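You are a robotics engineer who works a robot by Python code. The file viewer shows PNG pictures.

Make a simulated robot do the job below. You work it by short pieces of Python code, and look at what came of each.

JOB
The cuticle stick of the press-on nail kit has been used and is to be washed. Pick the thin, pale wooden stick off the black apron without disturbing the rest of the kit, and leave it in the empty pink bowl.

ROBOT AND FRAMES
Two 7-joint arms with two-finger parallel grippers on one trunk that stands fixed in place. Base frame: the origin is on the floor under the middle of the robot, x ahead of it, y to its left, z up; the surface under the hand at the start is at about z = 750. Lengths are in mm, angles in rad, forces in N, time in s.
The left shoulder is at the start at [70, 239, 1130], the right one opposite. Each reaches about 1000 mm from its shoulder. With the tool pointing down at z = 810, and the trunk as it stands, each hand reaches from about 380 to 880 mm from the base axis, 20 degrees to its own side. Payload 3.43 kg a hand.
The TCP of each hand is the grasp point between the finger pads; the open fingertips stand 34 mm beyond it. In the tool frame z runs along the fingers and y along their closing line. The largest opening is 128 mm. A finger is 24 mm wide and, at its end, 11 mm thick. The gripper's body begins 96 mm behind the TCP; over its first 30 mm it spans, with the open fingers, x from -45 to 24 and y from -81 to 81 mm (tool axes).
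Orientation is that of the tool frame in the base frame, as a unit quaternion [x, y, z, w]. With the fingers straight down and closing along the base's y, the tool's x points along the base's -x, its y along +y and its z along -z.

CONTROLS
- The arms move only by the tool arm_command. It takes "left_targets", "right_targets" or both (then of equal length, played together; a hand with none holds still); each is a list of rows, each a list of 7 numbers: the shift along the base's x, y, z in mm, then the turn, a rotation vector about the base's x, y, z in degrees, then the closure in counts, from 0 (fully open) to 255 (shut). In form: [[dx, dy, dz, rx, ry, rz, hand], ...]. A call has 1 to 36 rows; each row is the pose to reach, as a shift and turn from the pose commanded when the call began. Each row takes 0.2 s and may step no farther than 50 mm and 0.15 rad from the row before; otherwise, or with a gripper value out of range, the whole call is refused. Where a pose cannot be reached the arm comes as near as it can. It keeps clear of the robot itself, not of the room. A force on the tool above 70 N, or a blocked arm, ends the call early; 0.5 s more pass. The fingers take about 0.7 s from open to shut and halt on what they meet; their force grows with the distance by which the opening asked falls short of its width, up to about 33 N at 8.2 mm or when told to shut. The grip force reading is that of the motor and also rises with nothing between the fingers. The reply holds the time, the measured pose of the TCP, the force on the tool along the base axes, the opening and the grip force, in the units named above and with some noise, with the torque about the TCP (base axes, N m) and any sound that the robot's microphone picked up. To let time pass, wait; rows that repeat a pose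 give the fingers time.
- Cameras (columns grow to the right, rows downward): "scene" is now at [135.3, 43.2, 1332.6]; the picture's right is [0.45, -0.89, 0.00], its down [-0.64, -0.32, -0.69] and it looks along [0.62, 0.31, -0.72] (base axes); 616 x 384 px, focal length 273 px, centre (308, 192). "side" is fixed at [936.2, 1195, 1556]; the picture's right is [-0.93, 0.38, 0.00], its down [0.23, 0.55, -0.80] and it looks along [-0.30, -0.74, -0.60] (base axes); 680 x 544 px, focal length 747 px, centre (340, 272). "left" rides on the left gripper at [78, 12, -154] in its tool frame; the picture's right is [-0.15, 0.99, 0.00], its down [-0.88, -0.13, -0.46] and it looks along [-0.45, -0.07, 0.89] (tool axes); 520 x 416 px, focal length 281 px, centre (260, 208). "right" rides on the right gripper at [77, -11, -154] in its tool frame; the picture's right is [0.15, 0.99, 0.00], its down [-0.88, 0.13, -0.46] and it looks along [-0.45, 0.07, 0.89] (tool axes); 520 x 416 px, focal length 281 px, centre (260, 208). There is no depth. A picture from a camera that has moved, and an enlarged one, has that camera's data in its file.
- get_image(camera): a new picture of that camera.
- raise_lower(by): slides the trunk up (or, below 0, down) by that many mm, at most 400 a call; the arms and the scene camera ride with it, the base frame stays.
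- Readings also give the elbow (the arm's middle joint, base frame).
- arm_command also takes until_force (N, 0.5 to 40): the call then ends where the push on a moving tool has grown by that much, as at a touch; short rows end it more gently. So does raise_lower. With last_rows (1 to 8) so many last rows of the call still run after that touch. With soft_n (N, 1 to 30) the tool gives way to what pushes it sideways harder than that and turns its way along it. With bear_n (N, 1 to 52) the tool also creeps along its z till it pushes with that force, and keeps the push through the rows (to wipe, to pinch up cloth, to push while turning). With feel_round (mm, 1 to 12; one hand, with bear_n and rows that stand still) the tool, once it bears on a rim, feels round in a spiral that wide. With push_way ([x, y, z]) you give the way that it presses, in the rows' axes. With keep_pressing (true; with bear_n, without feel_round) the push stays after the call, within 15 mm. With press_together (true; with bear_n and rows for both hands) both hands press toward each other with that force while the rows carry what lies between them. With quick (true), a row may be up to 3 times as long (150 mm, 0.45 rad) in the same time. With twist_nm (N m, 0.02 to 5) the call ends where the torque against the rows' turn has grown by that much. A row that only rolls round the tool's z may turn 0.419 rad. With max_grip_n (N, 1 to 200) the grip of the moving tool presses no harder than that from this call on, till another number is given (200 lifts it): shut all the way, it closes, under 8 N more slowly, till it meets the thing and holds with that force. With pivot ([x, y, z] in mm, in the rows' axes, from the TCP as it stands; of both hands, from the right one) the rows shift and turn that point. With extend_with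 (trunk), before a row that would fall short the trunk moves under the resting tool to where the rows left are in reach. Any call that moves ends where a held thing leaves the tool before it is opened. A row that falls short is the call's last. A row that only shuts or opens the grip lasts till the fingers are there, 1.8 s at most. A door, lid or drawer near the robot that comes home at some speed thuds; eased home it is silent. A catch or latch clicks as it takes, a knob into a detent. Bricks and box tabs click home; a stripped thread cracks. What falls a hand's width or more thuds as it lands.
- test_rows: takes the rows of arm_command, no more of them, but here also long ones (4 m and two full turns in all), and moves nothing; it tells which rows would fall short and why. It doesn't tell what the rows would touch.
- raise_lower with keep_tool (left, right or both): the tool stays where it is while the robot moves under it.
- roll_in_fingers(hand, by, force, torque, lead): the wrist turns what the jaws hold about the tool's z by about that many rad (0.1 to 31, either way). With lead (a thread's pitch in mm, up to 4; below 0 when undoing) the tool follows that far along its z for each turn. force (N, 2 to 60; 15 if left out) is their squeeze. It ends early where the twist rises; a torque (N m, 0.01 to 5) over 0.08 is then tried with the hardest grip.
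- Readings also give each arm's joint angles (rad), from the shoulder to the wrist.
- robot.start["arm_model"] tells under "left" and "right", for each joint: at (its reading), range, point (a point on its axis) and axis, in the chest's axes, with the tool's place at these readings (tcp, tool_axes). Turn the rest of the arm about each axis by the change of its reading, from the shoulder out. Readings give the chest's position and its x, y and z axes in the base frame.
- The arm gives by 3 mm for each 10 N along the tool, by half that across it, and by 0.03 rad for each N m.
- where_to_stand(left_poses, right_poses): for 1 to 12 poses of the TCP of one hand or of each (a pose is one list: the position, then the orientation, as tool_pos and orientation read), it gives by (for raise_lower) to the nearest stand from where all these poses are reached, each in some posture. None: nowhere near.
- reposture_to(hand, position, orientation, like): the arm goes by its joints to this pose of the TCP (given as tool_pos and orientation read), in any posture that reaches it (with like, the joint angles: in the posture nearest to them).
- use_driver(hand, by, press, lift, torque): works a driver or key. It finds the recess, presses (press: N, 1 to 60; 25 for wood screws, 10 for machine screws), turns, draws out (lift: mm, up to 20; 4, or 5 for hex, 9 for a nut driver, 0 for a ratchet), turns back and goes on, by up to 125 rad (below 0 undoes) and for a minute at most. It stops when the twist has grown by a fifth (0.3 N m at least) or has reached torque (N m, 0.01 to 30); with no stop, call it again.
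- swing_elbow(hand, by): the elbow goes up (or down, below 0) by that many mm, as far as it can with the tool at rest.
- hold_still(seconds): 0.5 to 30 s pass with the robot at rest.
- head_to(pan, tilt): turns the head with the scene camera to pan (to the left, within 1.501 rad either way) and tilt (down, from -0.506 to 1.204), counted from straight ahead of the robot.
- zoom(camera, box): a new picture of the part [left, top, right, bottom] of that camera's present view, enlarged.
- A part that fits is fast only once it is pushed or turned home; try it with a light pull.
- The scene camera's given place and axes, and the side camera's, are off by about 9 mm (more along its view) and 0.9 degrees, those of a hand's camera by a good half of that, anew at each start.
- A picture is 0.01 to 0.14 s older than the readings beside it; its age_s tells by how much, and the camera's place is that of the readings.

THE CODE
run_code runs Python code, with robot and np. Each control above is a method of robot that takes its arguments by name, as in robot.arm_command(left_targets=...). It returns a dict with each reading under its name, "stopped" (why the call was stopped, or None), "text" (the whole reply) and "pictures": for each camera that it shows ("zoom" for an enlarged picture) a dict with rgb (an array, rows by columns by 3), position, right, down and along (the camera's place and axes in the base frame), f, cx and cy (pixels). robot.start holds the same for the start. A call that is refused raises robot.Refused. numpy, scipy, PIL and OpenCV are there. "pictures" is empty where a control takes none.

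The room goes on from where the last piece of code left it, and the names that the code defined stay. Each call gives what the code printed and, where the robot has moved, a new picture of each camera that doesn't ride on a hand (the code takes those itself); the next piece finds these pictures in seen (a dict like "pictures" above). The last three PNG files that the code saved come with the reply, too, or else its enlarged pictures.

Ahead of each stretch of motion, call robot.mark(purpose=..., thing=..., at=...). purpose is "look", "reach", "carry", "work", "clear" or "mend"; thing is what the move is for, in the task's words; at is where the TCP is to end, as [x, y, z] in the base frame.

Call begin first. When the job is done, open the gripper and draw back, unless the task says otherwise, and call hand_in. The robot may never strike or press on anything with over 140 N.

Request:
begin()

```text
The code runs in /workdir/runs/start0.
clock: 0.0
left_tool_pos: [423.1, 473.9, 1038.7]
left_orientation: [0.0, 1.0, 0.0, -0.001]
left_contact_force: [0.4, 0.4, -0.3]
left_wrist_torque: [0.03, 0.01, -0.01]
left_width: 128.2
left_gripper_force: 0.1
left_joint angles: [1.349, 1.379, -0.862, 2.103, 1.794, -2.011, 0.757]
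left_elbow: [177.4, 655.0, 1130.3]
right_tool_pos: [662.6, 80.7, 1018.7]
right_orientation: [0.0, 1.0, -0.001, -0.001]
right_contact_force: [0.1, 0.6, 0.2]
right_wrist_torque: [0.02, 0.01, 0.01]
right_width: 128.0
right_gripper_force: 0.1
right_joint angles: [1.51, -0.061, -1.047, 1.145, 1.272, -2.016, 1.121]
right_elbow: [499.6, -183.4, 1119.3]
trunk travel left (down, up): [-610.0, 330.0]
chest position: [4.1, 2.8, 1130.8]
chest axes: [[1.0, -0.0002, -0.0038], [0.0002, 1.0, -0.0023], [0.0038, 0.0023, 1.0]]
head pan, tilt: [0.464, 0.798]
at 0 s; pictures: scene, side
```

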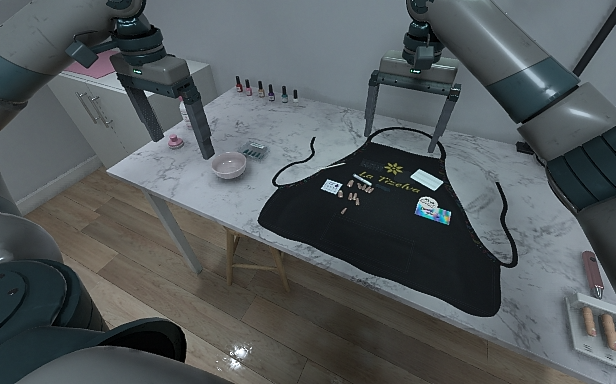

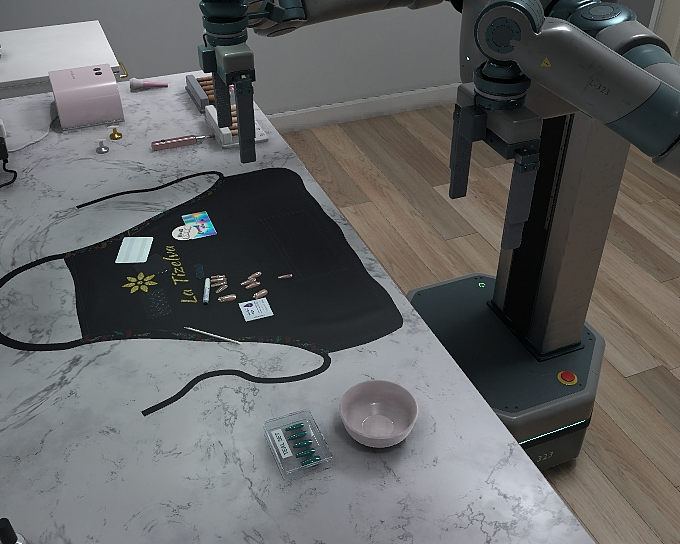

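```python
print(robot.start.keys())
for k,v in robot.start['pictures'].items():
    print(k,{a:b for a,b in v.items() if a!='rgb'})
z1=robot.zoom(camera='side',box=[160,260,300,372])
z2=robot.zoom(camera='scene',box=[300,140,400,215])
z3=robot.zoom(camera='side',box=[250,350,440,490])
print(z1['text'])
print(robot.start['arm_model'])
```

```text
dict_keys(['stopped', 'text', 'clock', 'left_tool_pos', 'left_orientation', 'left_contact_force', 'left_wrist_torque', 'left_width', 'left_gripper_force', 'left_joint angles', 'left_elbow', 'right_tool_pos', 'right_orientation', 'right_contact_force', 'right_wrist_torque', 'right_width', 'right_gripper_force', 'right_joint angles', 'right_elbow', 'trunk travel left (down, up)', 'chest position', 'chest axes', 'head pan, tilt', 'pictures', 'arm_model'])
scene {'position': array([ 135.3,   43.2, 1332.6]), 'right': array([ 4.473e-01, -8.944e-01,  4.000e-04]), 'down': array([-0.6431, -0.3219, -0.6948]), 'along': array([ 0.6215,  0.3106, -0.7192]), 'f': 272.6, 'cx': 308.0, 'cy': 192.0, 'age_s': 0.027}
right {'position': array([ 586.9,   69.6, 1173. ]), 'right': array([-0.1449,  0.9894, -0.0014]), 'down': array([0.8812, 0.1298, 0.4548]), 'along': array([ 0.4502,  0.0648, -0.8906]), 'f': 281.1, 'cx': 260.0, 'cy': 208.0, 'age_s': 0.038}
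left {'position': array([ 346. ,  485.9, 1193.1]), 'right': array([ 0.1455,  0.9894, -0.001 ]), 'down': array([ 0.8813, -0.1292,  0.4546]), 'along': array([ 0.4496, -0.067 , -0.8908]), 'f': 281.1, 'cx': 260.0, 'cy': 208.0, 'age_s': 0.025}
side {'position': array([ 936.2, 1195. , 1556. ]), 'right': array([-0.926 ,  0.3775,  0.    ]), 'down': array([ 0.2262,  0.5547, -0.8007]), 'along': array([-0.3023, -0.7415, -0.599 ]), 'f': 747.3, 'cx': 340.0, 'cy': 272.0, 'age_s': 0.031}
4.86 times; it has an f, cx and cy of its own
{'left': {'at': [1.34896, 1.37951, -0.86202, 2.10277, 1.79385, -2.01132, 0.75765], 'range': [[-1.15192, 2.96706], [-0.40143, 2.56563], [-2.56563, 2.56563], [0.03491, 2.51327], [-2.86234, 2.86234], [-2.00713, 2.00713], [-3.00197, 3.00197]], 'point': [[65.7, 160.7, 1.0], [65.7, 236.8, 1.2], [89.5, 363.0, -3.8], [173.5, 652.7, 0.0], [263.6, 610.8, 52.9], [413.4, 468.1, 150.8], [413.7, 468.3, 95.8]], 'axis': [[0.0, -1.0, -0.0023], [0.2163, -0.0023, 0.9763], [-0.1856, -0.9819, 0.0388], [0.4596, -0.1217, -0.8797], [-0.6544, 0.6233, -0.4281], [-0.6872, -0.7264, -0.0072], [-0.0063, -0.0039, 1.0]], 'slides': [False, False, False, False, False, False, False], 'tcp': [414.9, 469.0, -85.2], 'tool_axes': [[-1.0, 0.0, -0.0063], [0.0, 1.0, 0.0039], [0.0063, 0.0039, -1.0]]}, 'right': {'at': [1.50954, -0.06056, -1.04755, 1.14494, 1.27235, -2.01516, 1.11998], 'range': [[-1.15192, 2.96706], [-0.40143, 2.56563], [-2.56563, 2.56563], [0.03491, 2.51327], [-2.86234, 2.86234], [-2.00713, 2.00713], [-3.00197, 3.00197]], 'point': [[65.7, -165.9, 0.2], [65.7, -242.1, 0.1], [193.7, -234.3, -7.3], [491.8, -187.9, -8.0], [563.8, -110.4, 30.4], [653.1, 75.4, 130.1], [653.5, 75.5, 75.1]], 'axis': [[0.0, -1.0, -0.0023], [-0.0574, 0.0023, -0.9984], [0.9965, 0.0606, -0.0571], [0.0799, -0.5008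, 0.8619], [0.3901, 0.8114, 0.4353], [0.9002, -0.4354, 0.0048], [0.0069, 0.0033, -1.0]], 'slides': [False, False, False, False, False, False, False], 'tcp': [654.7, 76.1, -105.9], 'tool_axes': [[-1.0, -0.0002, -0.0069], [-0.0003, 1.0, 0.0033], [0.0069, 0.0033, -1.0]]}}
at 0 s; pictures: 002_zoom.png, 003_zoom.png, 004_zoom.png
```

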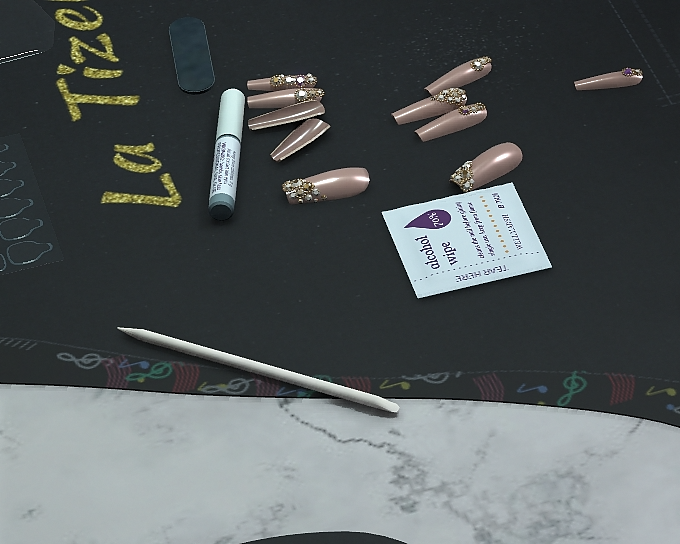

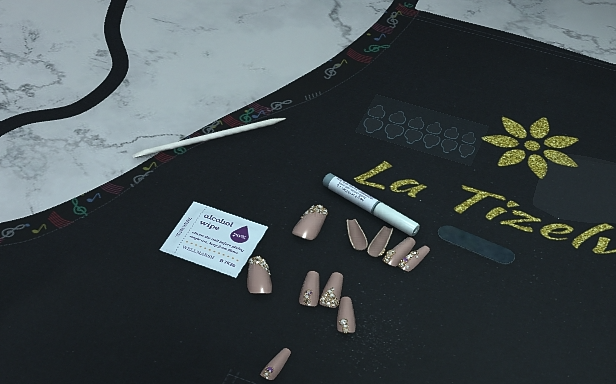

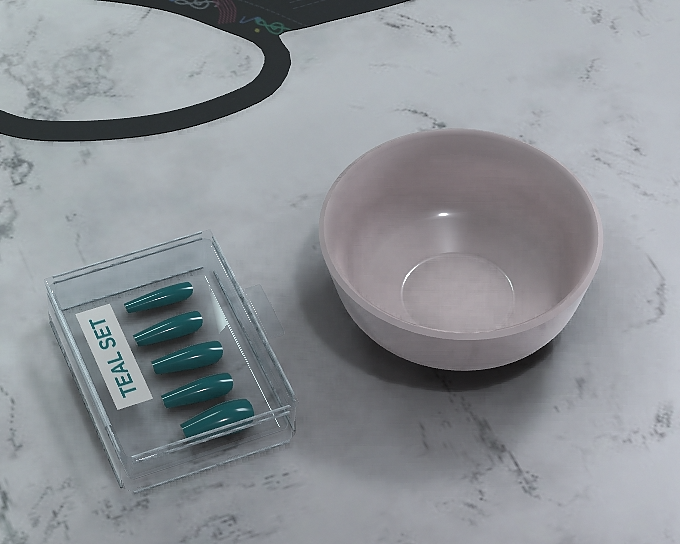

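```python
from PIL import Image
def ray(p,u,v):
    d=np.array(p['along'])+np.array(p['right'])*(u-p['cx'])/p['f']+np.array(p['down'])*(v-p['cy'])/p['f']
    return np.array(p['position'],float),d/np.linalg.norm(d)
def onz(p,u,v,z):
    o,d=ray(p,u,v); return o+d*(z-o[2])/d[2]
def tri(*rs):
    A=np.zeros((3,3));b=np.zeros(3)
    for o,d in rs:
        M=np.eye(3)-np.outer(d,d);A+=M;b+=M@o
    x=np.linalg.solve(A,b)
    return x,[np.linalg.norm(np.cross(x-o,d)) for o,d in rs]
def proj(p,x):
    q=np.array(x)-p['position'];z=q@p['along']
    return np.array([p['cx']+p['f']*(q@p['right'])/z,p['cy']+p['f']*(q@p['down'])/z])
np.set_printoptions(precision=2,suppress=True)
S=z1['pictures']['zoom'];C=z2['pictures']['zoom'];B=z3['pictures']['zoom']
for n,a,b in [('tip',(117,328),(286,118.5)),('end',(399,410),(133,156)),('wipe1',(382,211),(268,227)),('wipe2',(418,298),(194,201)),('wipe3',(551,267),(161,249)),('wipe4',(514,183),(236,278))]:
    print(n,tri(ray(S,*a),ray(C,*b)),onz(S,*a,753),onz(C,*b,753))
L=robot.get_image(camera='left')['pictures']['left'];R=robot.get_image(camera='right')['pictures']['right']
Image.fromarray(L['rgb']).save('l.png');Image.fromarray(R['rgb']).save('r.png')
z4=robot.zoom(camera='scene',box=[190,130,290,195]);B2=z4['pictures']['zoom'];Image.fromarray(B2['rgb']).save('b.png')
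```

```text
tip (array([820.93, 242.33, 747.28]), [np.float64(3.4362174460944126), np.float64(3.4362174460946955)]) [823.65 244.99 753.  ] [809.89 241.58 753.  ]
end (array([743.83, 316.05, 746.17]), [np.float64(3.243938737993759), np.float64(3.2439387379938154)]) [747.34 320.07 753.  ] [733.03 314.   753.  ]
wipe1 (array([720.83, 215.45, 747.43]), [np.float64(3.1788299009713805), np.float64(3.1788299009713916)]) [724.   218.53 753.  ] [711.6  215.09 753.  ]
wipe2 (array([722.25, 264.57, 746.83]), [np.float64(3.107562636856111), np.float64(3.107562636856229)]) [725.61 268.26 753.  ] [712.54 263.41 753.  ]
wipe3 (array([675.18, 265.49, 746.76]), [np.float64(2.7489781337306542), np.float64(2.748978133730958)]) [678.74 269.76 753.  ] [666.45 264.23 753.  ]
wipe4 (array([673.05, 216.7 , 746.9 ]), [np.float64(2.7605145582288397), np.float64(2.7605145582286874)]) [676.51 221.01 753.  ] [664.43 216.06 753.  ]
at 0 s; pictures: l.png, r.png, b.png
```

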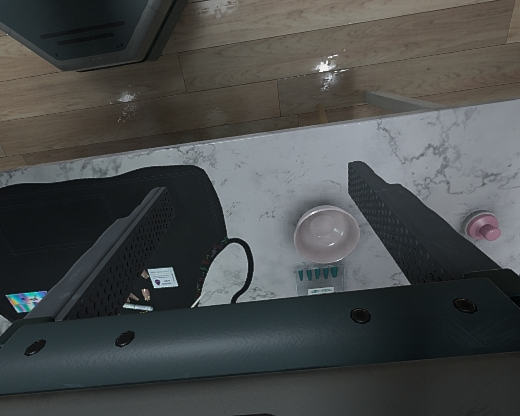

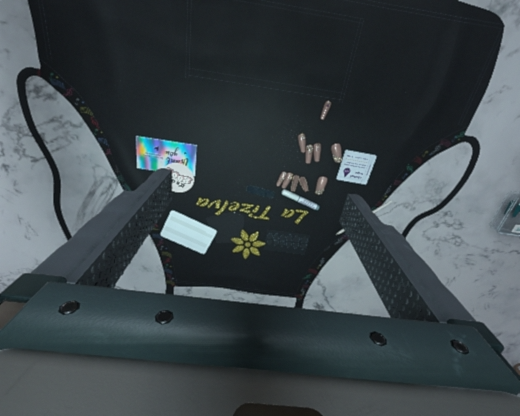

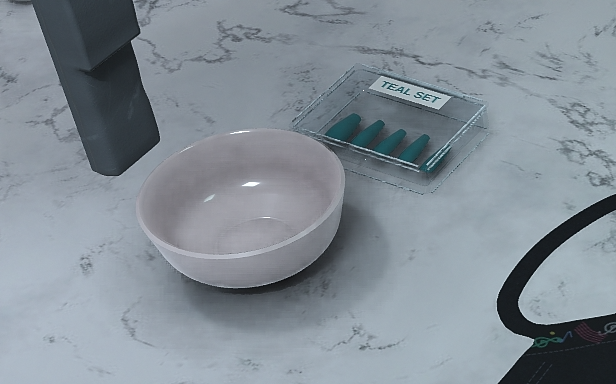

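```python
LB=robot.zoom(camera='left',box=[275,190,385,278])['pictures']['zoom']
LS=robot.zoom(camera='left',box=[130,240,230,320])['pictures']['zoom']
RS=robot.zoom(camera='right',box=[290,135,430,247])['pictures']['zoom']
```

```text
at 0 s; pictures: 008_zoom.png, 009_zoom.png, 010_zoom.png
```

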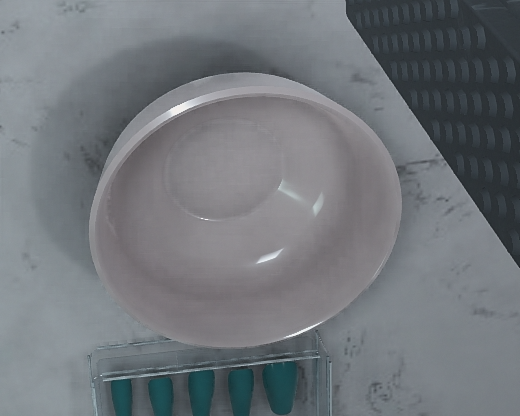

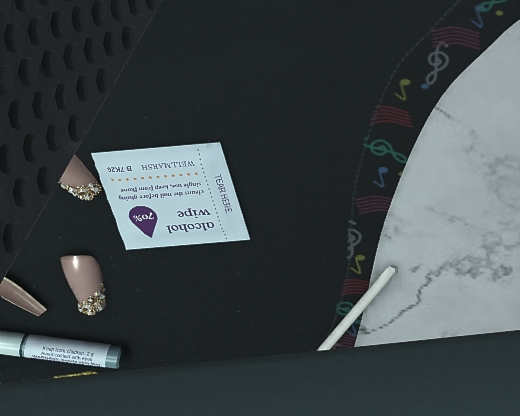

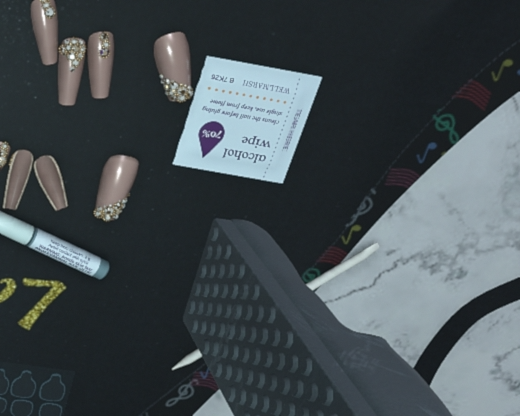

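```python
from scipy.optimize import least_squares
pts={'tip':[(S,117,328),(C,286,118.5),(RS,172,369)],
'end':[(S,399,410),(C,133,156),(RS,378,245),(LS,393,267)],
'w1':[(S,382,211),(C,268,227),(RS,173,165),(LS,127,250)],
'w2':[(S,418,298),(C,194,201),(RS,283,184),(LS,249,239)],
'w3':[(S,551,267),(C,161,249),(RS,322,76),(LS,219,142)],
'w4':[(S,514,183),(C,236,278),(RS,207,56),(LS,92,153)]}
for n,l in pts.items():
    x,e=tri(*[ray(*a) for a in l]);print(n,x,np.array(e))
    print('    ',[onz(*a,750)[:2] for a in l])
rim={'B':(B,[(319,228),(460,128),(603,240),(460,338),(360,158),(560,164),(565,308),(350,299)]),
'B2':(B2,[(136,210),(345,178),(255,128),(215,260),(175,155),(310,137),(300,237)]),
'LB':(LB,[(89,230),(402,200),(225,348),(250,87),(330,318),(120,310),(360,117)])}
def res(q,keys):
    r=[]
    for k in keys:
        p,l=rim[k]
        for u,v in l: r.append(np.linalg.norm(onz(p,u,v,q[2])[:2]-q[:2])-q[3])
    return r
for keys in [['B','B2','LB'],['B','LB'],['B','B2']]:
    s=least_squares(res,[620,530,800,60],args=(keys,));print(keys,s.x,np.abs(s.fun).max())
print(tri(ray(B,458,294),ray(LB,224,170)))
print(onz(B,402,294,752),onz(B,515,294,752))
```

```text
tip [825.17 242.42 748.64] [2.56 7.05 7.56]
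     [array([823.23, 241.44]), array([813.38, 242.61]), array([832.97, 241.9 ])]
end [747.72 314.94 748.19] [1.48 7.58 8.11 3.63]
     [array([746.63, 316.8 ]), array([736.12, 315.4 ]), array([755.72, 315.8 ]), array([746.29, 311.84])]
w1 [723.76 213.56 749.25] [0.84 7.09 7.91 4.83]
     [array([723.21, 214.88]), array([714.58, 215.98]), array([731.86, 214.54]), array([722.21, 209.02])]
w2 [725.42 262.97 748.81] [1.   7.12 8.04 4.72]
     [array([724.82, 264.8 ]), array([715.53, 264.55]), array([733.48, 264.35]), array([723.68, 258.73])]
w3 [677.81 264.17 748.08] [0.63 5.93 7.08 4.45]
     [array([677.77, 266.3 ]), array([669.2 , 265.37]), array([684.56, 265.15]), array([675.06, 260.8 ])]
w4 [675.86 214.93 748.2 ] [0.94 6.29 7.69 4.92]
     [array([675.54, 217.37]), array([667.17, 216.95]), array([683.31, 215.57]), array([673.16, 211.1 ])]
['B', 'B2', 'LB'] [617.07 556.26 787.49  54.81] 8.060495833870462
['B', 'LB'] [619.7  558.94 792.91  54.73] 1.4188377031339243
['B', 'B2'] [614.8  554.99 786.2   53.92] 3.8202530448917074
(array([619.16, 558.89, 756.02]), [np.float64(0.3026366673351579), np.float64(0.30263666733507055)])
[638.13 547.1  752.  ] [596.96 563.88 752.  ]
at 0 s; pictures: none, as the robot has not moved
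```

```python
from scipy.spatial.transform import Rotation as Rot
def cnt(w): return float(np.clip(255*(1-w/128),0,255))
def ease(t): return t*t*(3-2*t)
p0=np.array(robot.start['left_tool_pos']);R0=Rot.from_quat(robot.start['left_orientation'])
tip=np.array([825.2,242.4]);end=np.array([747.7,314.9])
d=(tip-end);print(np.linalg.norm(d));d/=np.linalg.norm(d);yaw=np.degrees(np.arctan2(d[1],d[0]));print(yaw)
g=(tip+end)/2+4*d
hover=np.array([g[0],g[1],830.])
N=18;rows=[]
P1=np.array([hover[0]-60,hover[1]+32,960.]);
for i in range(1,N+1):
    s=ease(i/N)
    p=(1-s)**2*p0+2*s*(1-s)*P1+s*s*hover
    rows.append([*(p-p0),0,0,yaw*s,cnt(128+(28-128)*s)])
rows=np.array(rows);print(np.linalg.norm(np.diff(rows[:,:3],axis=0),axis=1))
t=robot.test_rows(left_targets=rows.tolist()+[[*(rows[-1,:3]+[0,0,-48]),0,0,yaw,cnt(28)]])
print(t['text'])
```

```text
106.12492638395561
-43.090847567003614
[17.84 27.29 34.52 39.49 42.31 43.18 42.38 40.24 37.1  33.32 29.19 24.94
 20.68 16.42 12.09  7.54  2.62]
every row is in reach
at 0 s; pictures: scene, side
```

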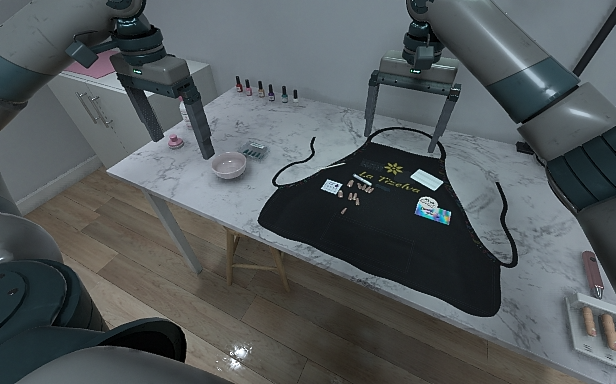

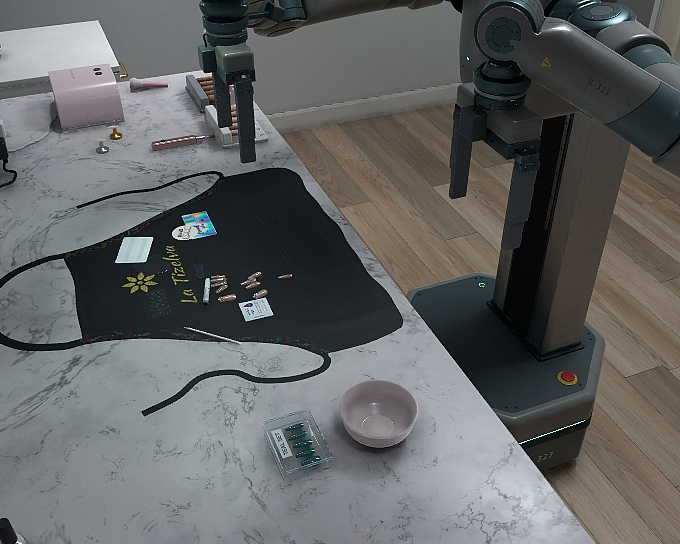

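```python
robot.mark(purpose='reach',thing='cuticle stick',at=[float(g[0]),float(g[1]),785.])
r=robot.arm_command(left_targets=rows.tolist());print(r['text'])
cmd_p=hover.copy();cmd_R=Rot.from_euler('z',yaw,degrees=True)*R0
H=robot.get_image(camera='left')['pictures']['left'];Image.fromarray(H['rgb']).save('l.png')
c=proj(H,[g[0],g[1],752]);print(c)
HZ=robot.zoom(camera='left',box=[int(c[0]-90),int(c[1]-72),int(c[0]+90),int(c[1]+72)])['pictures']['zoom'];Image.fromarray(HZ['rgb']).save('lz.png')
SZ=robot.zoom(camera='side',box=[150,265,275,365])['pictures']['zoom'];Image.fromarray(SZ['rgb']).save('sz.png')
```

```text
clock: 4.9
left_tool_pos: [787.4, 274.8, 832.3]
left_orientation: [0.368, 0.93, -0.001, -0.003]
left_contact_force: [0.3, 0.4, -0.2]
left_wrist_torque: [0.01, -0.01, 0.0]
left_width: 28.0
left_gripper_force: 0.0
left_joint angles: [1.422, 0.442, -1.4, 0.916, 1.398, -1.574, -0.29]
left_elbow: [467.8, 391.2, 1077.0]
right_tool_pos: [662.8, 80.8, 1019.0]
right_orientation: [0.0, 1.0, -0.001, -0.002]
right_contact_force: [-0.2, 0.1, 0.8]
right_wrist_torque: [-0.02, 0.0, 0.03]
right_width: 128.0
right_gripper_force: 0.0
right_joint angles: [1.511, -0.063, -1.051, 1.147, 1.274, -2.016, 1.124]
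right_elbow: [495.6, -183.2, 1122.9]
left joints allow a turn about the tool's z of: [2.618, -3.316]
trunk travel left (down, up): [-610.0, 330.0]
chest position: [6.1, 2.4, 1130.0]
chest axes: [[1.0, 0.0, -0.0052], [0.0, 1.0, -0.0013], [0.0052, 0.0013, 1.0]]
head pan, tilt: [0.464, 0.798]
[264.46 166.12]
at 5 s; pictures: scene, side, l.png, lz.png, sz.png
```

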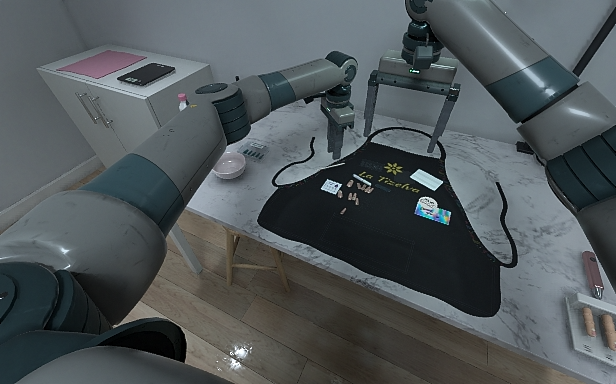

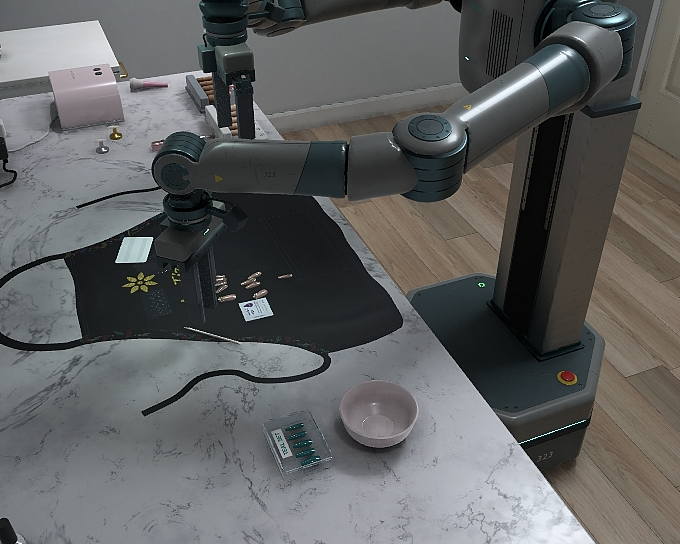

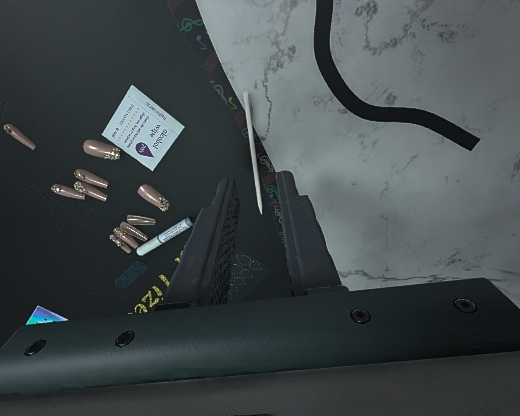

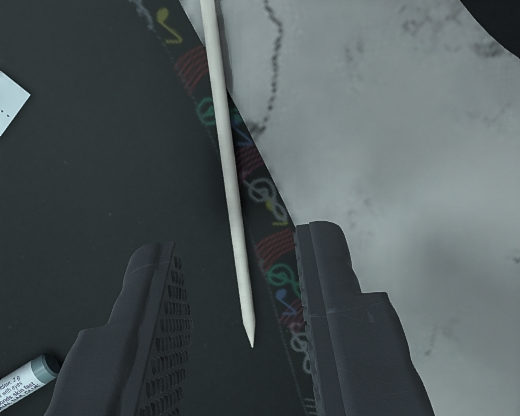

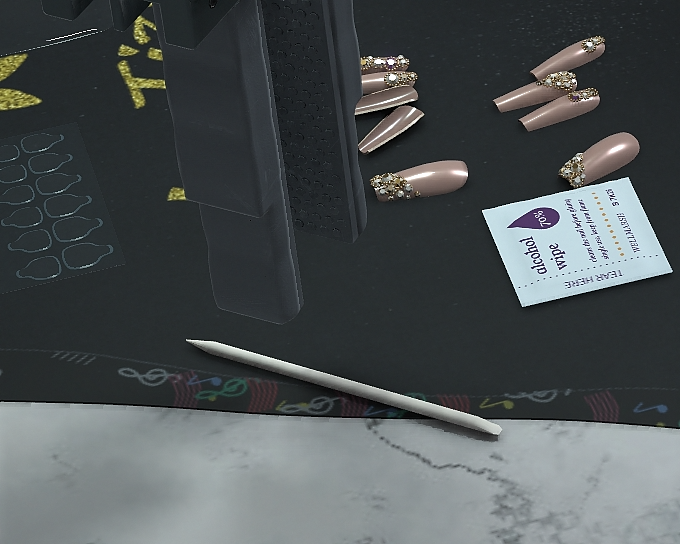

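```python
HZ2=robot.zoom(camera='left',box=[90,70,300,238])['pictures']['zoom']
tp=np.array(r['left_tool_pos']);tR=Rot.from_quat(r['left_orientation'])
for sx in (12,10,-12):
  for sy in (-14,14):
    print(sx,sy,proj(HZ,tp+tR.apply([sx,sy,34])),proj(SZ,tp+tR.apply([sx,sy,34])),proj(SZ,tp+tR.apply([sx,sy*25/14,34])))
for uv in [(175,241),(296,225)]:
    x=onz(HZ,*uv,tp[2]-34);print(tR.inv().apply(x-tp))
for z in (748,752,756):
    a=onz(HZ,252,348,z);b=onz(H,246,91,z);print(z,a,b,tR.inv().apply(a-tp),tR.inv().apply(b-tp),np.linalg.norm(a-b))
print(tri(ray(HZ,252,348),ray(SZ,186,341)),tri(ray(H,246,91),ray(SZ,501,431)),tri(ray(H,246,91),ray(LS,393,267)))
```

```text
12 -14 [189.86 228.36] [372.68 233.84] [390.61 211.47]
12 14 [304.04 212.51] [325.93 292.19] [307.1  315.69]
10 -14 [191.3  236.01] [366.62 232.3 ] [384.58 209.95]
10 14 [304.98 220.31] [319.78 290.6 ] [300.92 314.08]
-12 -14 [206.35 315.8 ] [300.31 215.49] [318.63 193.38]
-12 14 [314.69 301.55] [252.55 273.18] [233.32 296.4 ]
[  9.25 -18.21  34.12]
[ 9.12 11.7  34.  ]
748 [818.27 235.31 748.  ] [740.32 313.62 748.  ] [-49.94  -7.33  84.09] [60.48 -3.57 84.61] 110.4908530963129
752 [816.93 236.99 752.  ] [740.29 313.98 752.  ] [-47.8   -7.04  80.1 ] [60.77 -3.34 80.61] 108.63386396864381
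756 [815.59 238.66 756.  ] [740.25 314.33 756.  ] [-45.65  -6.75  76.11] [61.06 -3.12 76.61] 106.77687484097471
(array([821.35, 231.83, 740.86]), [np.float64(0.746944229301564), np.float64(0.7469442293014511)]) (array([743.  , 312.78, 746.05]), [np.float64(2.746589616320173), np.float64(2.746589616319926)]) (array([740.26, 314.42, 756.66]), [np.float64(0.031996622597372244), np.float64(0.03199662259739423)])
at 5 s; pictures: 018_zoom.png
```

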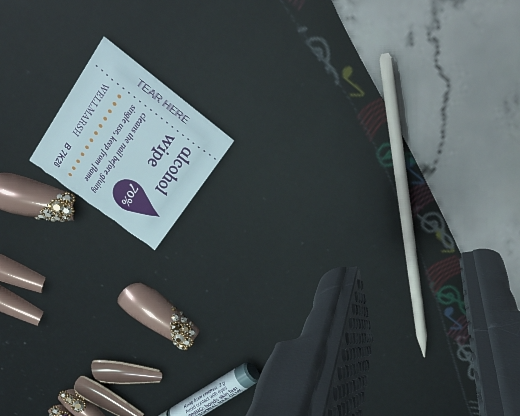

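```python
sh=tR.apply([5,-1.9,0]);dyaw=-1.7
zs=list(np.linspace(-5,-40,8))+[-43,-45]+list(np.arange(-46,-57,-1.0))
rows=[]
for i,z in enumerate(zs):
    s=ease(min(1,(i+1)/6))
    rows.append([sh[0]*s,sh[1]*s,float(z),0,0,dyaw*s,cnt(28-10*s)])
robot.mark(purpose='reach',thing='cuticle stick',at=[float(tp[0]+sh[0]),float(tp[1]+sh[1]),785.])
r=robot.arm_command(left_targets=rows,until_force=2.5);print(r['stopped']);print(r['text'])
def look(sidebox,leftbox=[170,100,350,244]):
    global H,HZ,SZ
    H=robot.get_image(camera='left')['pictures']['left'];Image.fromarray(H['rgb']).save('l.png')
    HZ=robot.zoom(camera='left',box=leftbox)['pictures']['zoom'];Image.fromarray(HZ['rgb']).save('lz.png')
    SZ=robot.zoom(camera='side',box=sidebox)['pictures']['zoom'];Image.fromarray(SZ['rgb']).save('sz.png')
look([155,280,270,372])
```

```text
stopped in row 14 (left hand): the force on the tool changed by as much as was asked; the commanded pose now lies on the row's line, as far along as the tool got
clock: 8.1
left_tool_pos: [782.4, 276.3, 784.5]
left_orientation: [0.38, 0.925, -0.002, -0.002]
left_contact_force: [0.4, -0.2, 0.5]
left_wrist_torque: [0.0, -0.02, 0.04]
left_width: 18.3
left_gripper_force: 0.0
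left_joint angles: [1.358, 0.443, -1.396, 0.908, 1.368, -1.515, -0.328]
left_elbow: [460.4, 394.9, 1050.7]
right_tool_pos: [662.9, 80.9, 1018.7]
right_orientation: [0.0, 1.0, -0.001, -0.002]
right_contact_force: [-0.3, 0.3, 0.7]
right_wrist_torque: [-0.01, -0.01, -0.03]
right_width: 128.0
right_gripper_force: 0.1
right_joint angles: [1.511, -0.063, -1.051, 1.145, 1.274, -2.016, 1.124]
right_elbow: [495.9, -183.1, 1121.5]
left joints allow a turn about the tool's z of: [2.618, -3.316]
trunk travel left (down, up): [-611.0, 329.0]
chest position: [6.0, 2.3, 1129.9]
chest axes: [[1.0, 0.0, -0.0052], [0.0, 1.0, -0.0012], [0.0052, 0.0012, 1.0]]
head pan, tilt: [0.464, 0.798]
stopped in row 14 (left hand): the force on the tool changed by as much as was asked; the commanded pose now lies on the row's line, as far along as the tool got
at 8 s; pictures: scene, side, l.png, lz.png, sz.png
```

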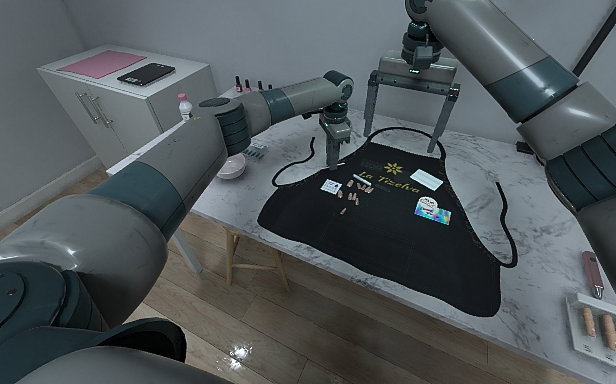

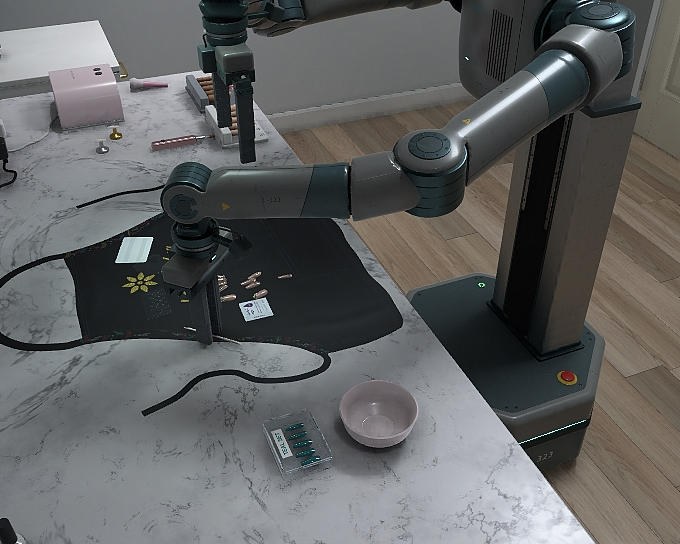

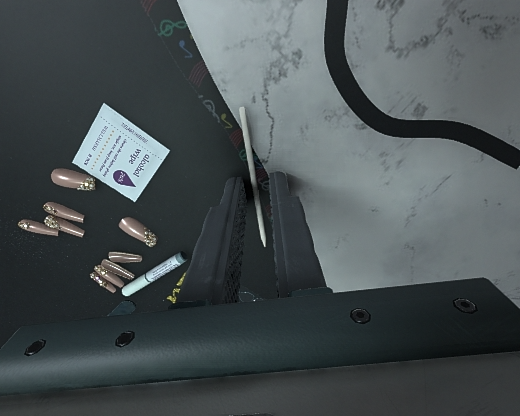

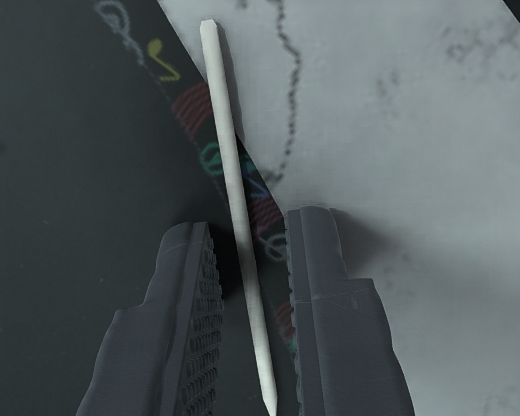

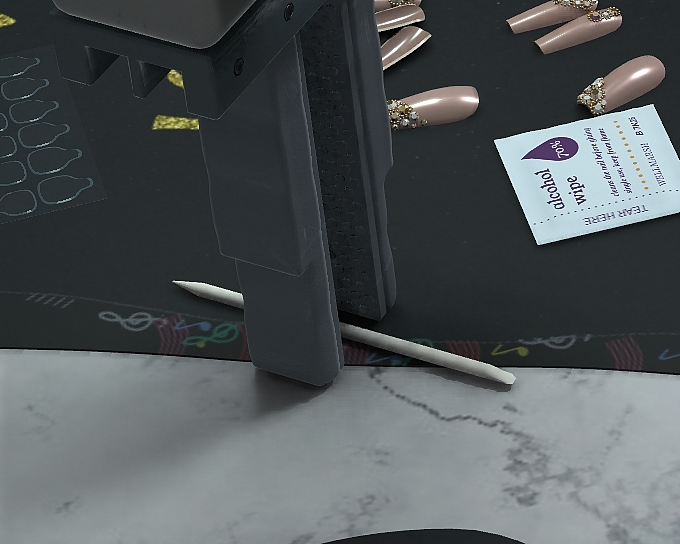

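```python
tp=np.array(r['left_tool_pos']);tR=Rot.from_quat(r['left_orientation'])
sh=tR.apply([0,-1.5,0])
robot.mark(purpose='reach',thing='cuticle stick',at=[float(tp[0]+sh[0]),float(tp[1]+sh[1]),785.1])
rows=[[sh[0]*.5,sh[1]*.5,0.6,0,0,0,cnt(18)],[sh[0],sh[1],0.6,0,0,0,cnt(12)],[sh[0],sh[1],0.6,0,0,0,255],[sh[0],sh[1],0.6,0,0,0,255]]
r=robot.arm_command(left_targets=rows,max_grip_n=12);print(r['text'])
look([155,280,270,372],[170,100,360,252])
```

```text
clock: 9.9
left_tool_pos: [781.7, 275.1, 786.0]
left_orientation: [0.38, 0.925, -0.002, -0.001]
left_contact_force: [-0.7, 0.2, -0.4]
left_mean force: [-0.08, -0.03, 0.19]
left_wrist_torque: [0.01, -0.01, 0.02]
left_width: 2.6
left_gripper_force: 14.6
left_joint angles: [1.356, 0.449, -1.395, 0.925, 1.367, -1.517, -0.318]
left_elbow: [459.5, 398.5, 1050.1]
right_tool_pos: [662.9, 80.8, 1018.9]
right_orientation: [0.0, 1.0, -0.001, -0.002]
right_contact_force: [0.1, 0.2, -0.3]
right_mean force: [-0.35, -0.33, 0.19]
right_wrist_torque: [0.0, 0.0, 0.0]
right_width: 128.0
right_gripper_force: 0.0
right_joint angles: [1.511, -0.061, -1.051, 1.147, 1.274, -2.016, 1.124]
right_elbow: [495.6, -187.6, 1123.4]
left joints allow a turn about the tool's z of: [2.618, -3.316]
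trunk travel left (down, up): [-611.0, 329.0]
chest position: [6.2, 2.3, 1130.0]
chest axes: [[1.0, 0.0, -0.0053], [0.0, 1.0, -0.0013], [0.0053, 0.0013, 1.0]]
head pan, tilt: [0.464, 0.798]
at 10 s; pictures: scene, side, l.png, lz.png, sz.png
```

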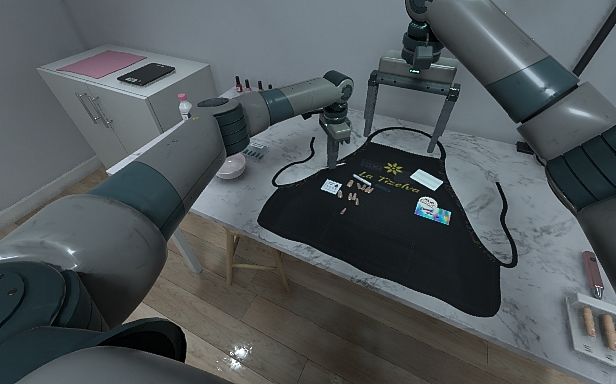

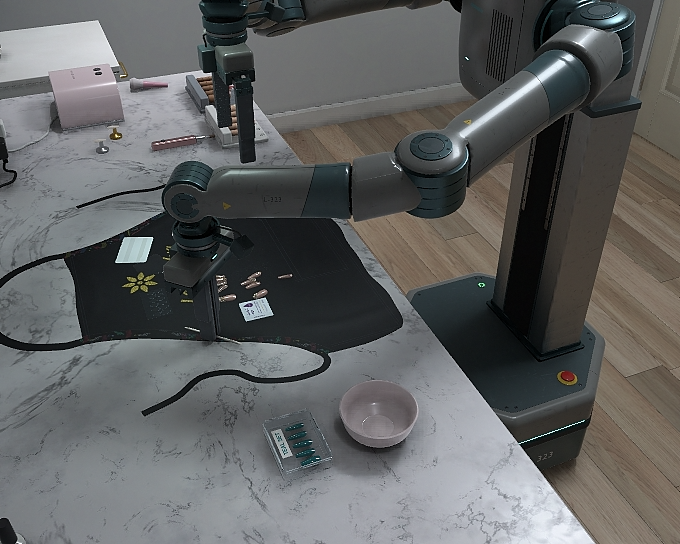

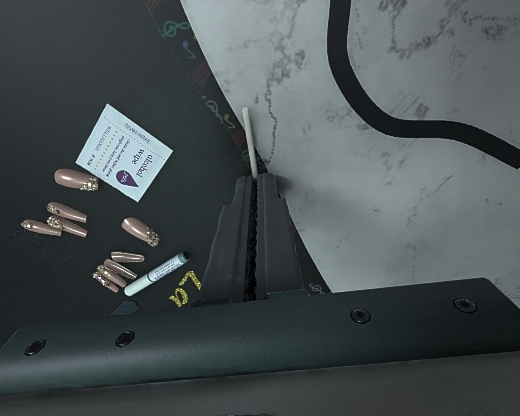

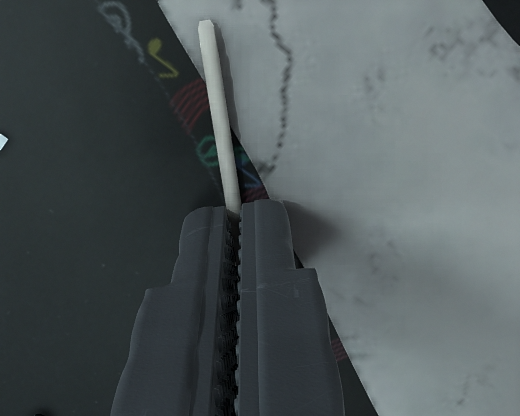

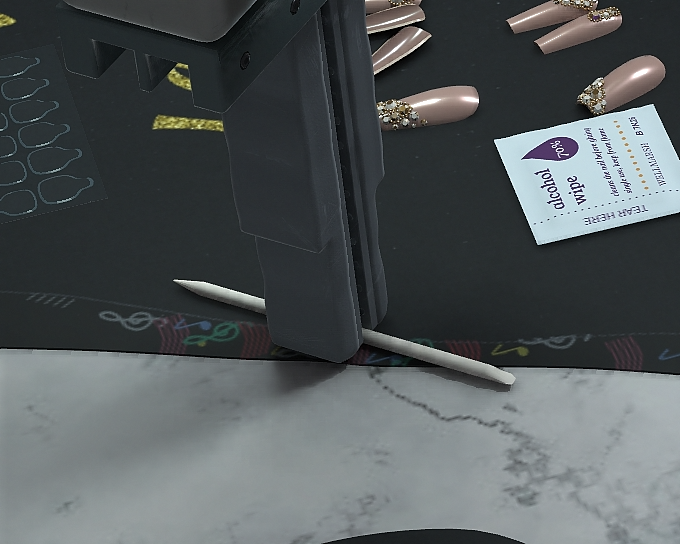

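```python
tp=np.array(r['left_tool_pos'])
robot.mark(purpose='carry',thing='cuticle stick',at=[float(tp[0]),float(tp[1]),float(tp[2]+25)])
r=robot.arm_command(left_targets=[[0,0,z,0,0,0,255] for z in (3,9,17,25)]);print(r['stopped'],r['left_tool_pos'],r['left_width'],r['left_gripper_force'],r['left_contact_force'])
look([155,280,270,372],[170,100,360,252])
```

```text
None [782.9, 273.8, 812.6] 2.6 14.7 [-0.2, -0.2, -0.2]
at 11 s; pictures: scene, side, l.png, lz.png, sz.png
```

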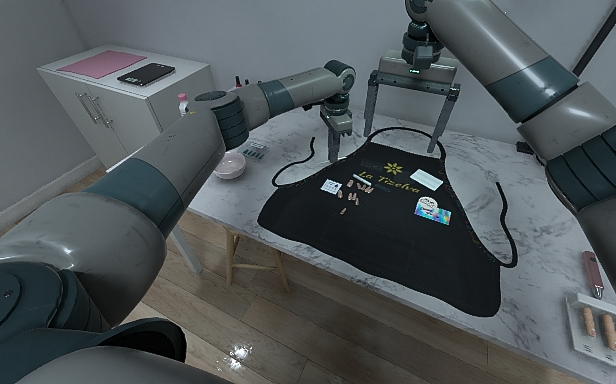

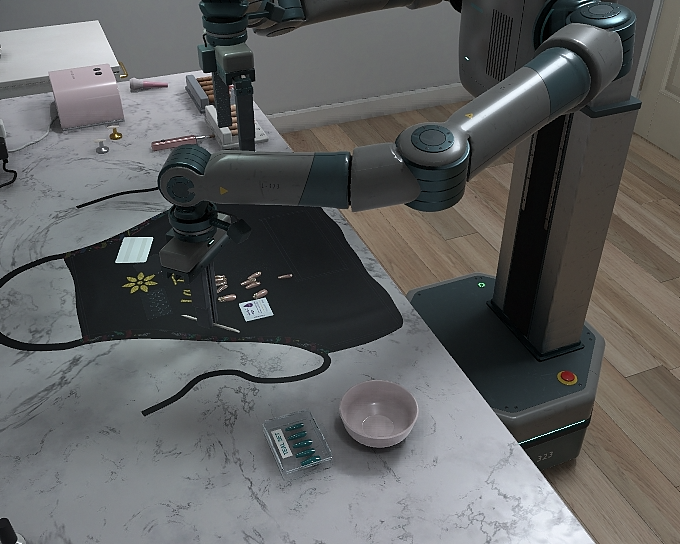

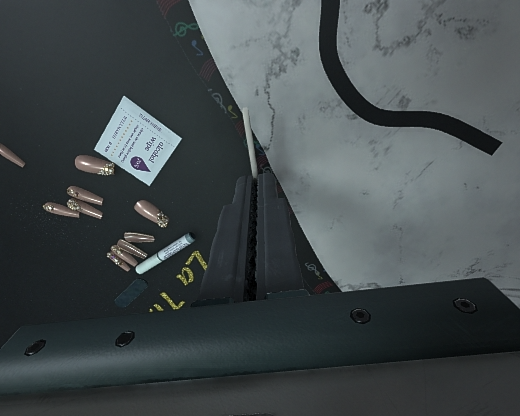

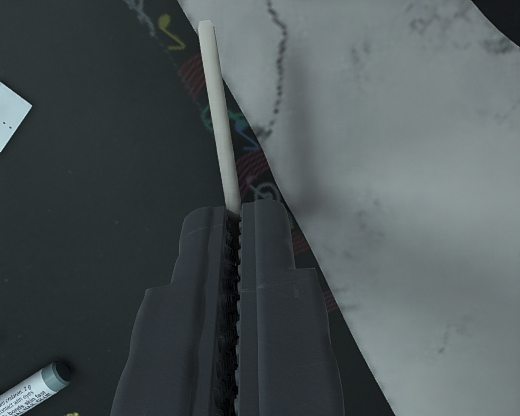

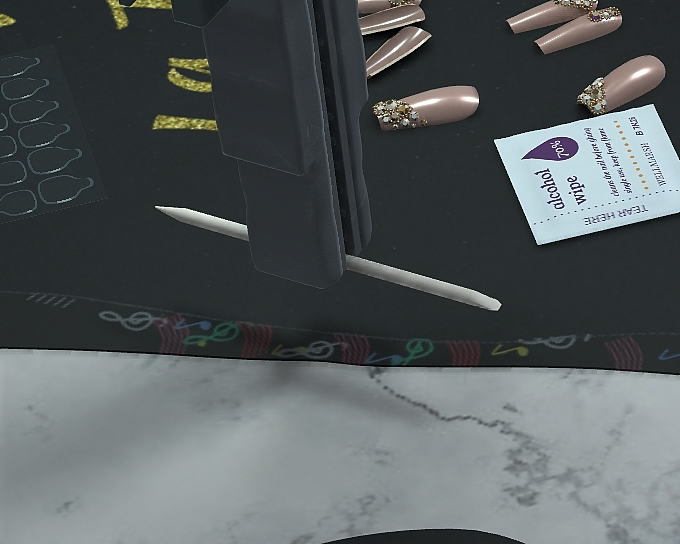

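```python
tp=np.array(r['left_tool_pos']);tR=Rot.from_quat(r['left_orientation'])
Gt=np.array([0,0,33.]);G0=tp+tR.apply(Gt)
bc=np.array([616.5,557.]);yw=np.radians(-25);dh=np.array([np.cos(yw),np.sin(yw),0])
Rd=Rot.from_quat([0,1,0,0])
Rt=Rot.from_euler('z',yw)*Rot.from_euler('y',-27,degrees=True)*Rd
print(Rt.as_matrix())
G1=np.array([*bc,840.])+22*dh
rv=(Rt*tR.inv()).as_rotvec()
A=G0+[-15,25,75];Bc=G1+[25,-50,45]
N=15;rows=[];
for i in range(1,N+1):
    s=ease(i/N)
    G=(1-s)**3*G0+3*s*(1-s)**2*A+3*s*s*(1-s)*Bc+s**3*G1
    Rr=Rot.from_rotvec(rv*s)*tR
    p=G-Rr.apply(Gt)
    rows.append([*(p-tp),*np.degrees(rv*s),255])
    E=G+Rr.apply([55,0,0]);print(E,np.linalg.norm(E[:2]-bc).round())
rows=np.array(rows);print(np.linalg.norm(np.diff(rows[:,:3],axis=0),axis=1))
t=robot.test_rows(left_targets=rows.tolist());print(t['text'])
if 'every row is in reach' in t['text']:
    robot.mark(purpose='carry',thing='cuticle stick',at=[float(v) for v in p])
    r=robot.arm_command(left_targets=rows.tolist());print(r['text'])
    look([300,330,460,458],[140,70,380,262])
```

```text
[[-0.81  0.42  0.41]
 [ 0.38  0.91 -0.19]
 [-0.45  0.   -0.89]]
[742.89 313.24 782.14] 275.0
[740.24 316.55 788.98] 270.0
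[734.94 324.02 798.86] 261.0
[726.21 337.35 810.29] 246.0
[713.71 357.48 821.75] 222.0
[697.73 384.04 831.84] 191.0
[679.3  415.4  839.41] 155.0
[659.88 448.93 843.67] 116.0
[641.17 481.57 844.3 ] 79.0
[624.69 510.53 841.51] 47.0
[611.52 533.81 836.04] 24.0
[602.07 550.57 829.08] 16.0
[596.11 561.15 822.18] 21.0
[592.99 566.71 817.01] 25.0
[592.02 568.41 815.03] 27.0
[ 9.18 15.23 21.85 28.88 35.34 39.98 41.79 40.32 35.88 29.37 22.05 15.01
  8.74  2.93]
every row is in reach
clock: 14.7
left_tool_pos: [621.2, 556.3, 867.9]
left_orientation: [0.212, 0.95, -0.048, 0.226]
left_contact_force: [0.3, -0.2, -0.2]
left_wrist_torque: [-0.01, -0.04, 0.0]
left_width: 2.6
left_gripper_force: 14.6
left_joint angles: [1.143, 1.354, -1.176, 1.627, 1.564, -1.091, -0.206]
left_elbow: [187.0, 650.8, 1093.8]
right_tool_pos: [663.0, 80.8, 1018.8]
right_orientation: [0.0, 1.0, -0.001, -0.002]
right_contact_force: [-0.6, 0.9, 0.8]
right_wrist_torque: [0.01, 0.02, 0.01]
right_width: 128.0
right_gripper_force: 0.1
right_joint angles: [1.51, -0.059, -1.049, 1.145, 1.274, -2.014, 1.121]
right_elbow: [496.6, -184.6, 1120.2]
left joints allow a turn about the tool's z of: [2.793, -3.142]
trunk travel left (down, up): [-611.0, 329.0]
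chest position: [4.6, 4.4, 1131.6]
chest axes: [[1.0, 0.0001, -0.0041], [-0.0001, 1.0, -0.0025], [0.0041, 0.0025, 1.0]]
head pan, tilt: [0.464, 0.798]
at 15 s; pictures: scene, side, l.png, lz.png, sz.png
```

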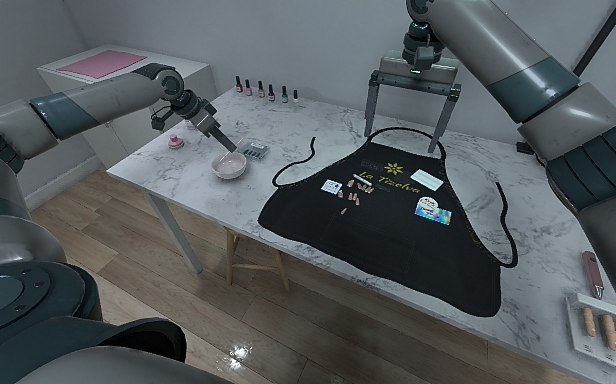

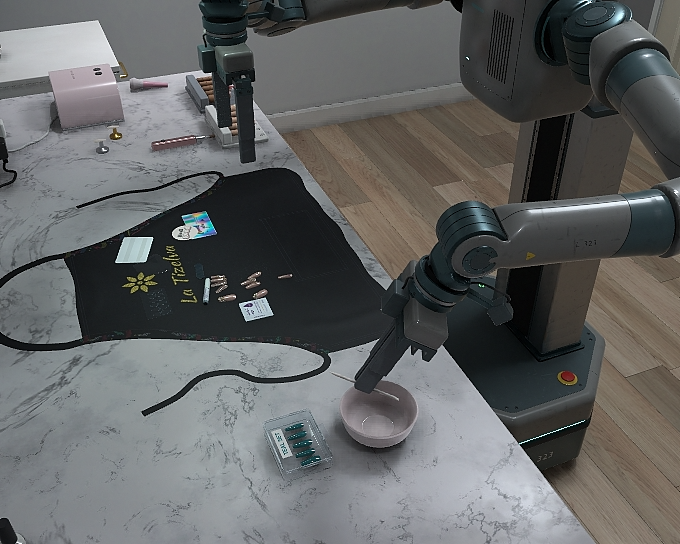

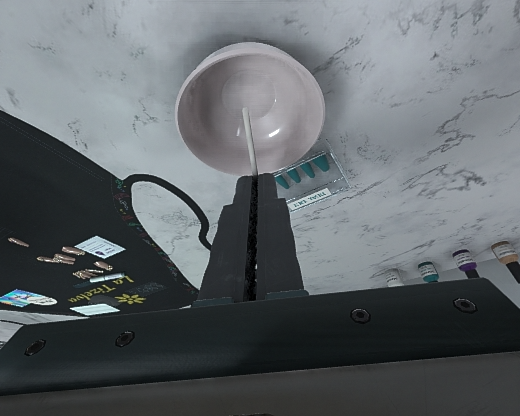

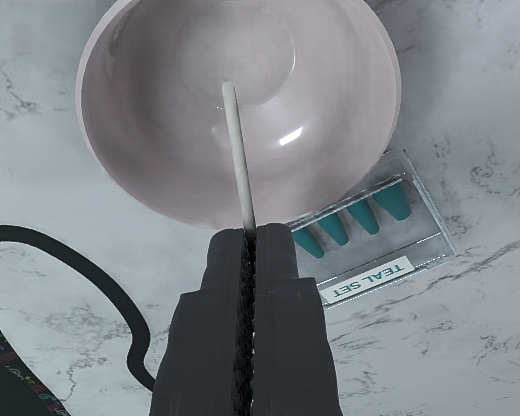

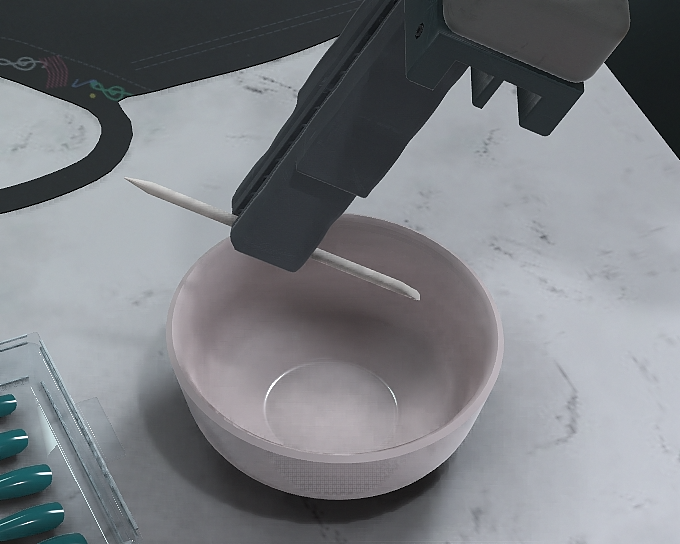

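```python
HB=robot.zoom(camera='left',box=[155,32,345,184])['pictures']['zoom']
CB=robot.zoom(camera='scene',box=[185,125,285,187])['pictures']['zoom']
tp=np.array(r['left_tool_pos']);tR=Rot.from_quat(r['left_orientation'])
E=tp+tR.apply([55,0,33]);T=tp+tR.apply([-53,0,33]);print(E,T)
for n,p in [('SZ',SZ),('HB',HB),('CB',CB)]: print(n,proj(p,E),proj(p,T))
```

```text
[590.24 571.08 813.7 ] [677.52 529.95 862.24]
SZ [436.26 287.14] [132.94 165.69]
HB [251.87 204.42] [313.45 586.58]
CB [207.59 205.78] [366.05  51.79]
at 15 s; pictures: 040_zoom.png, 041_zoom.png
```

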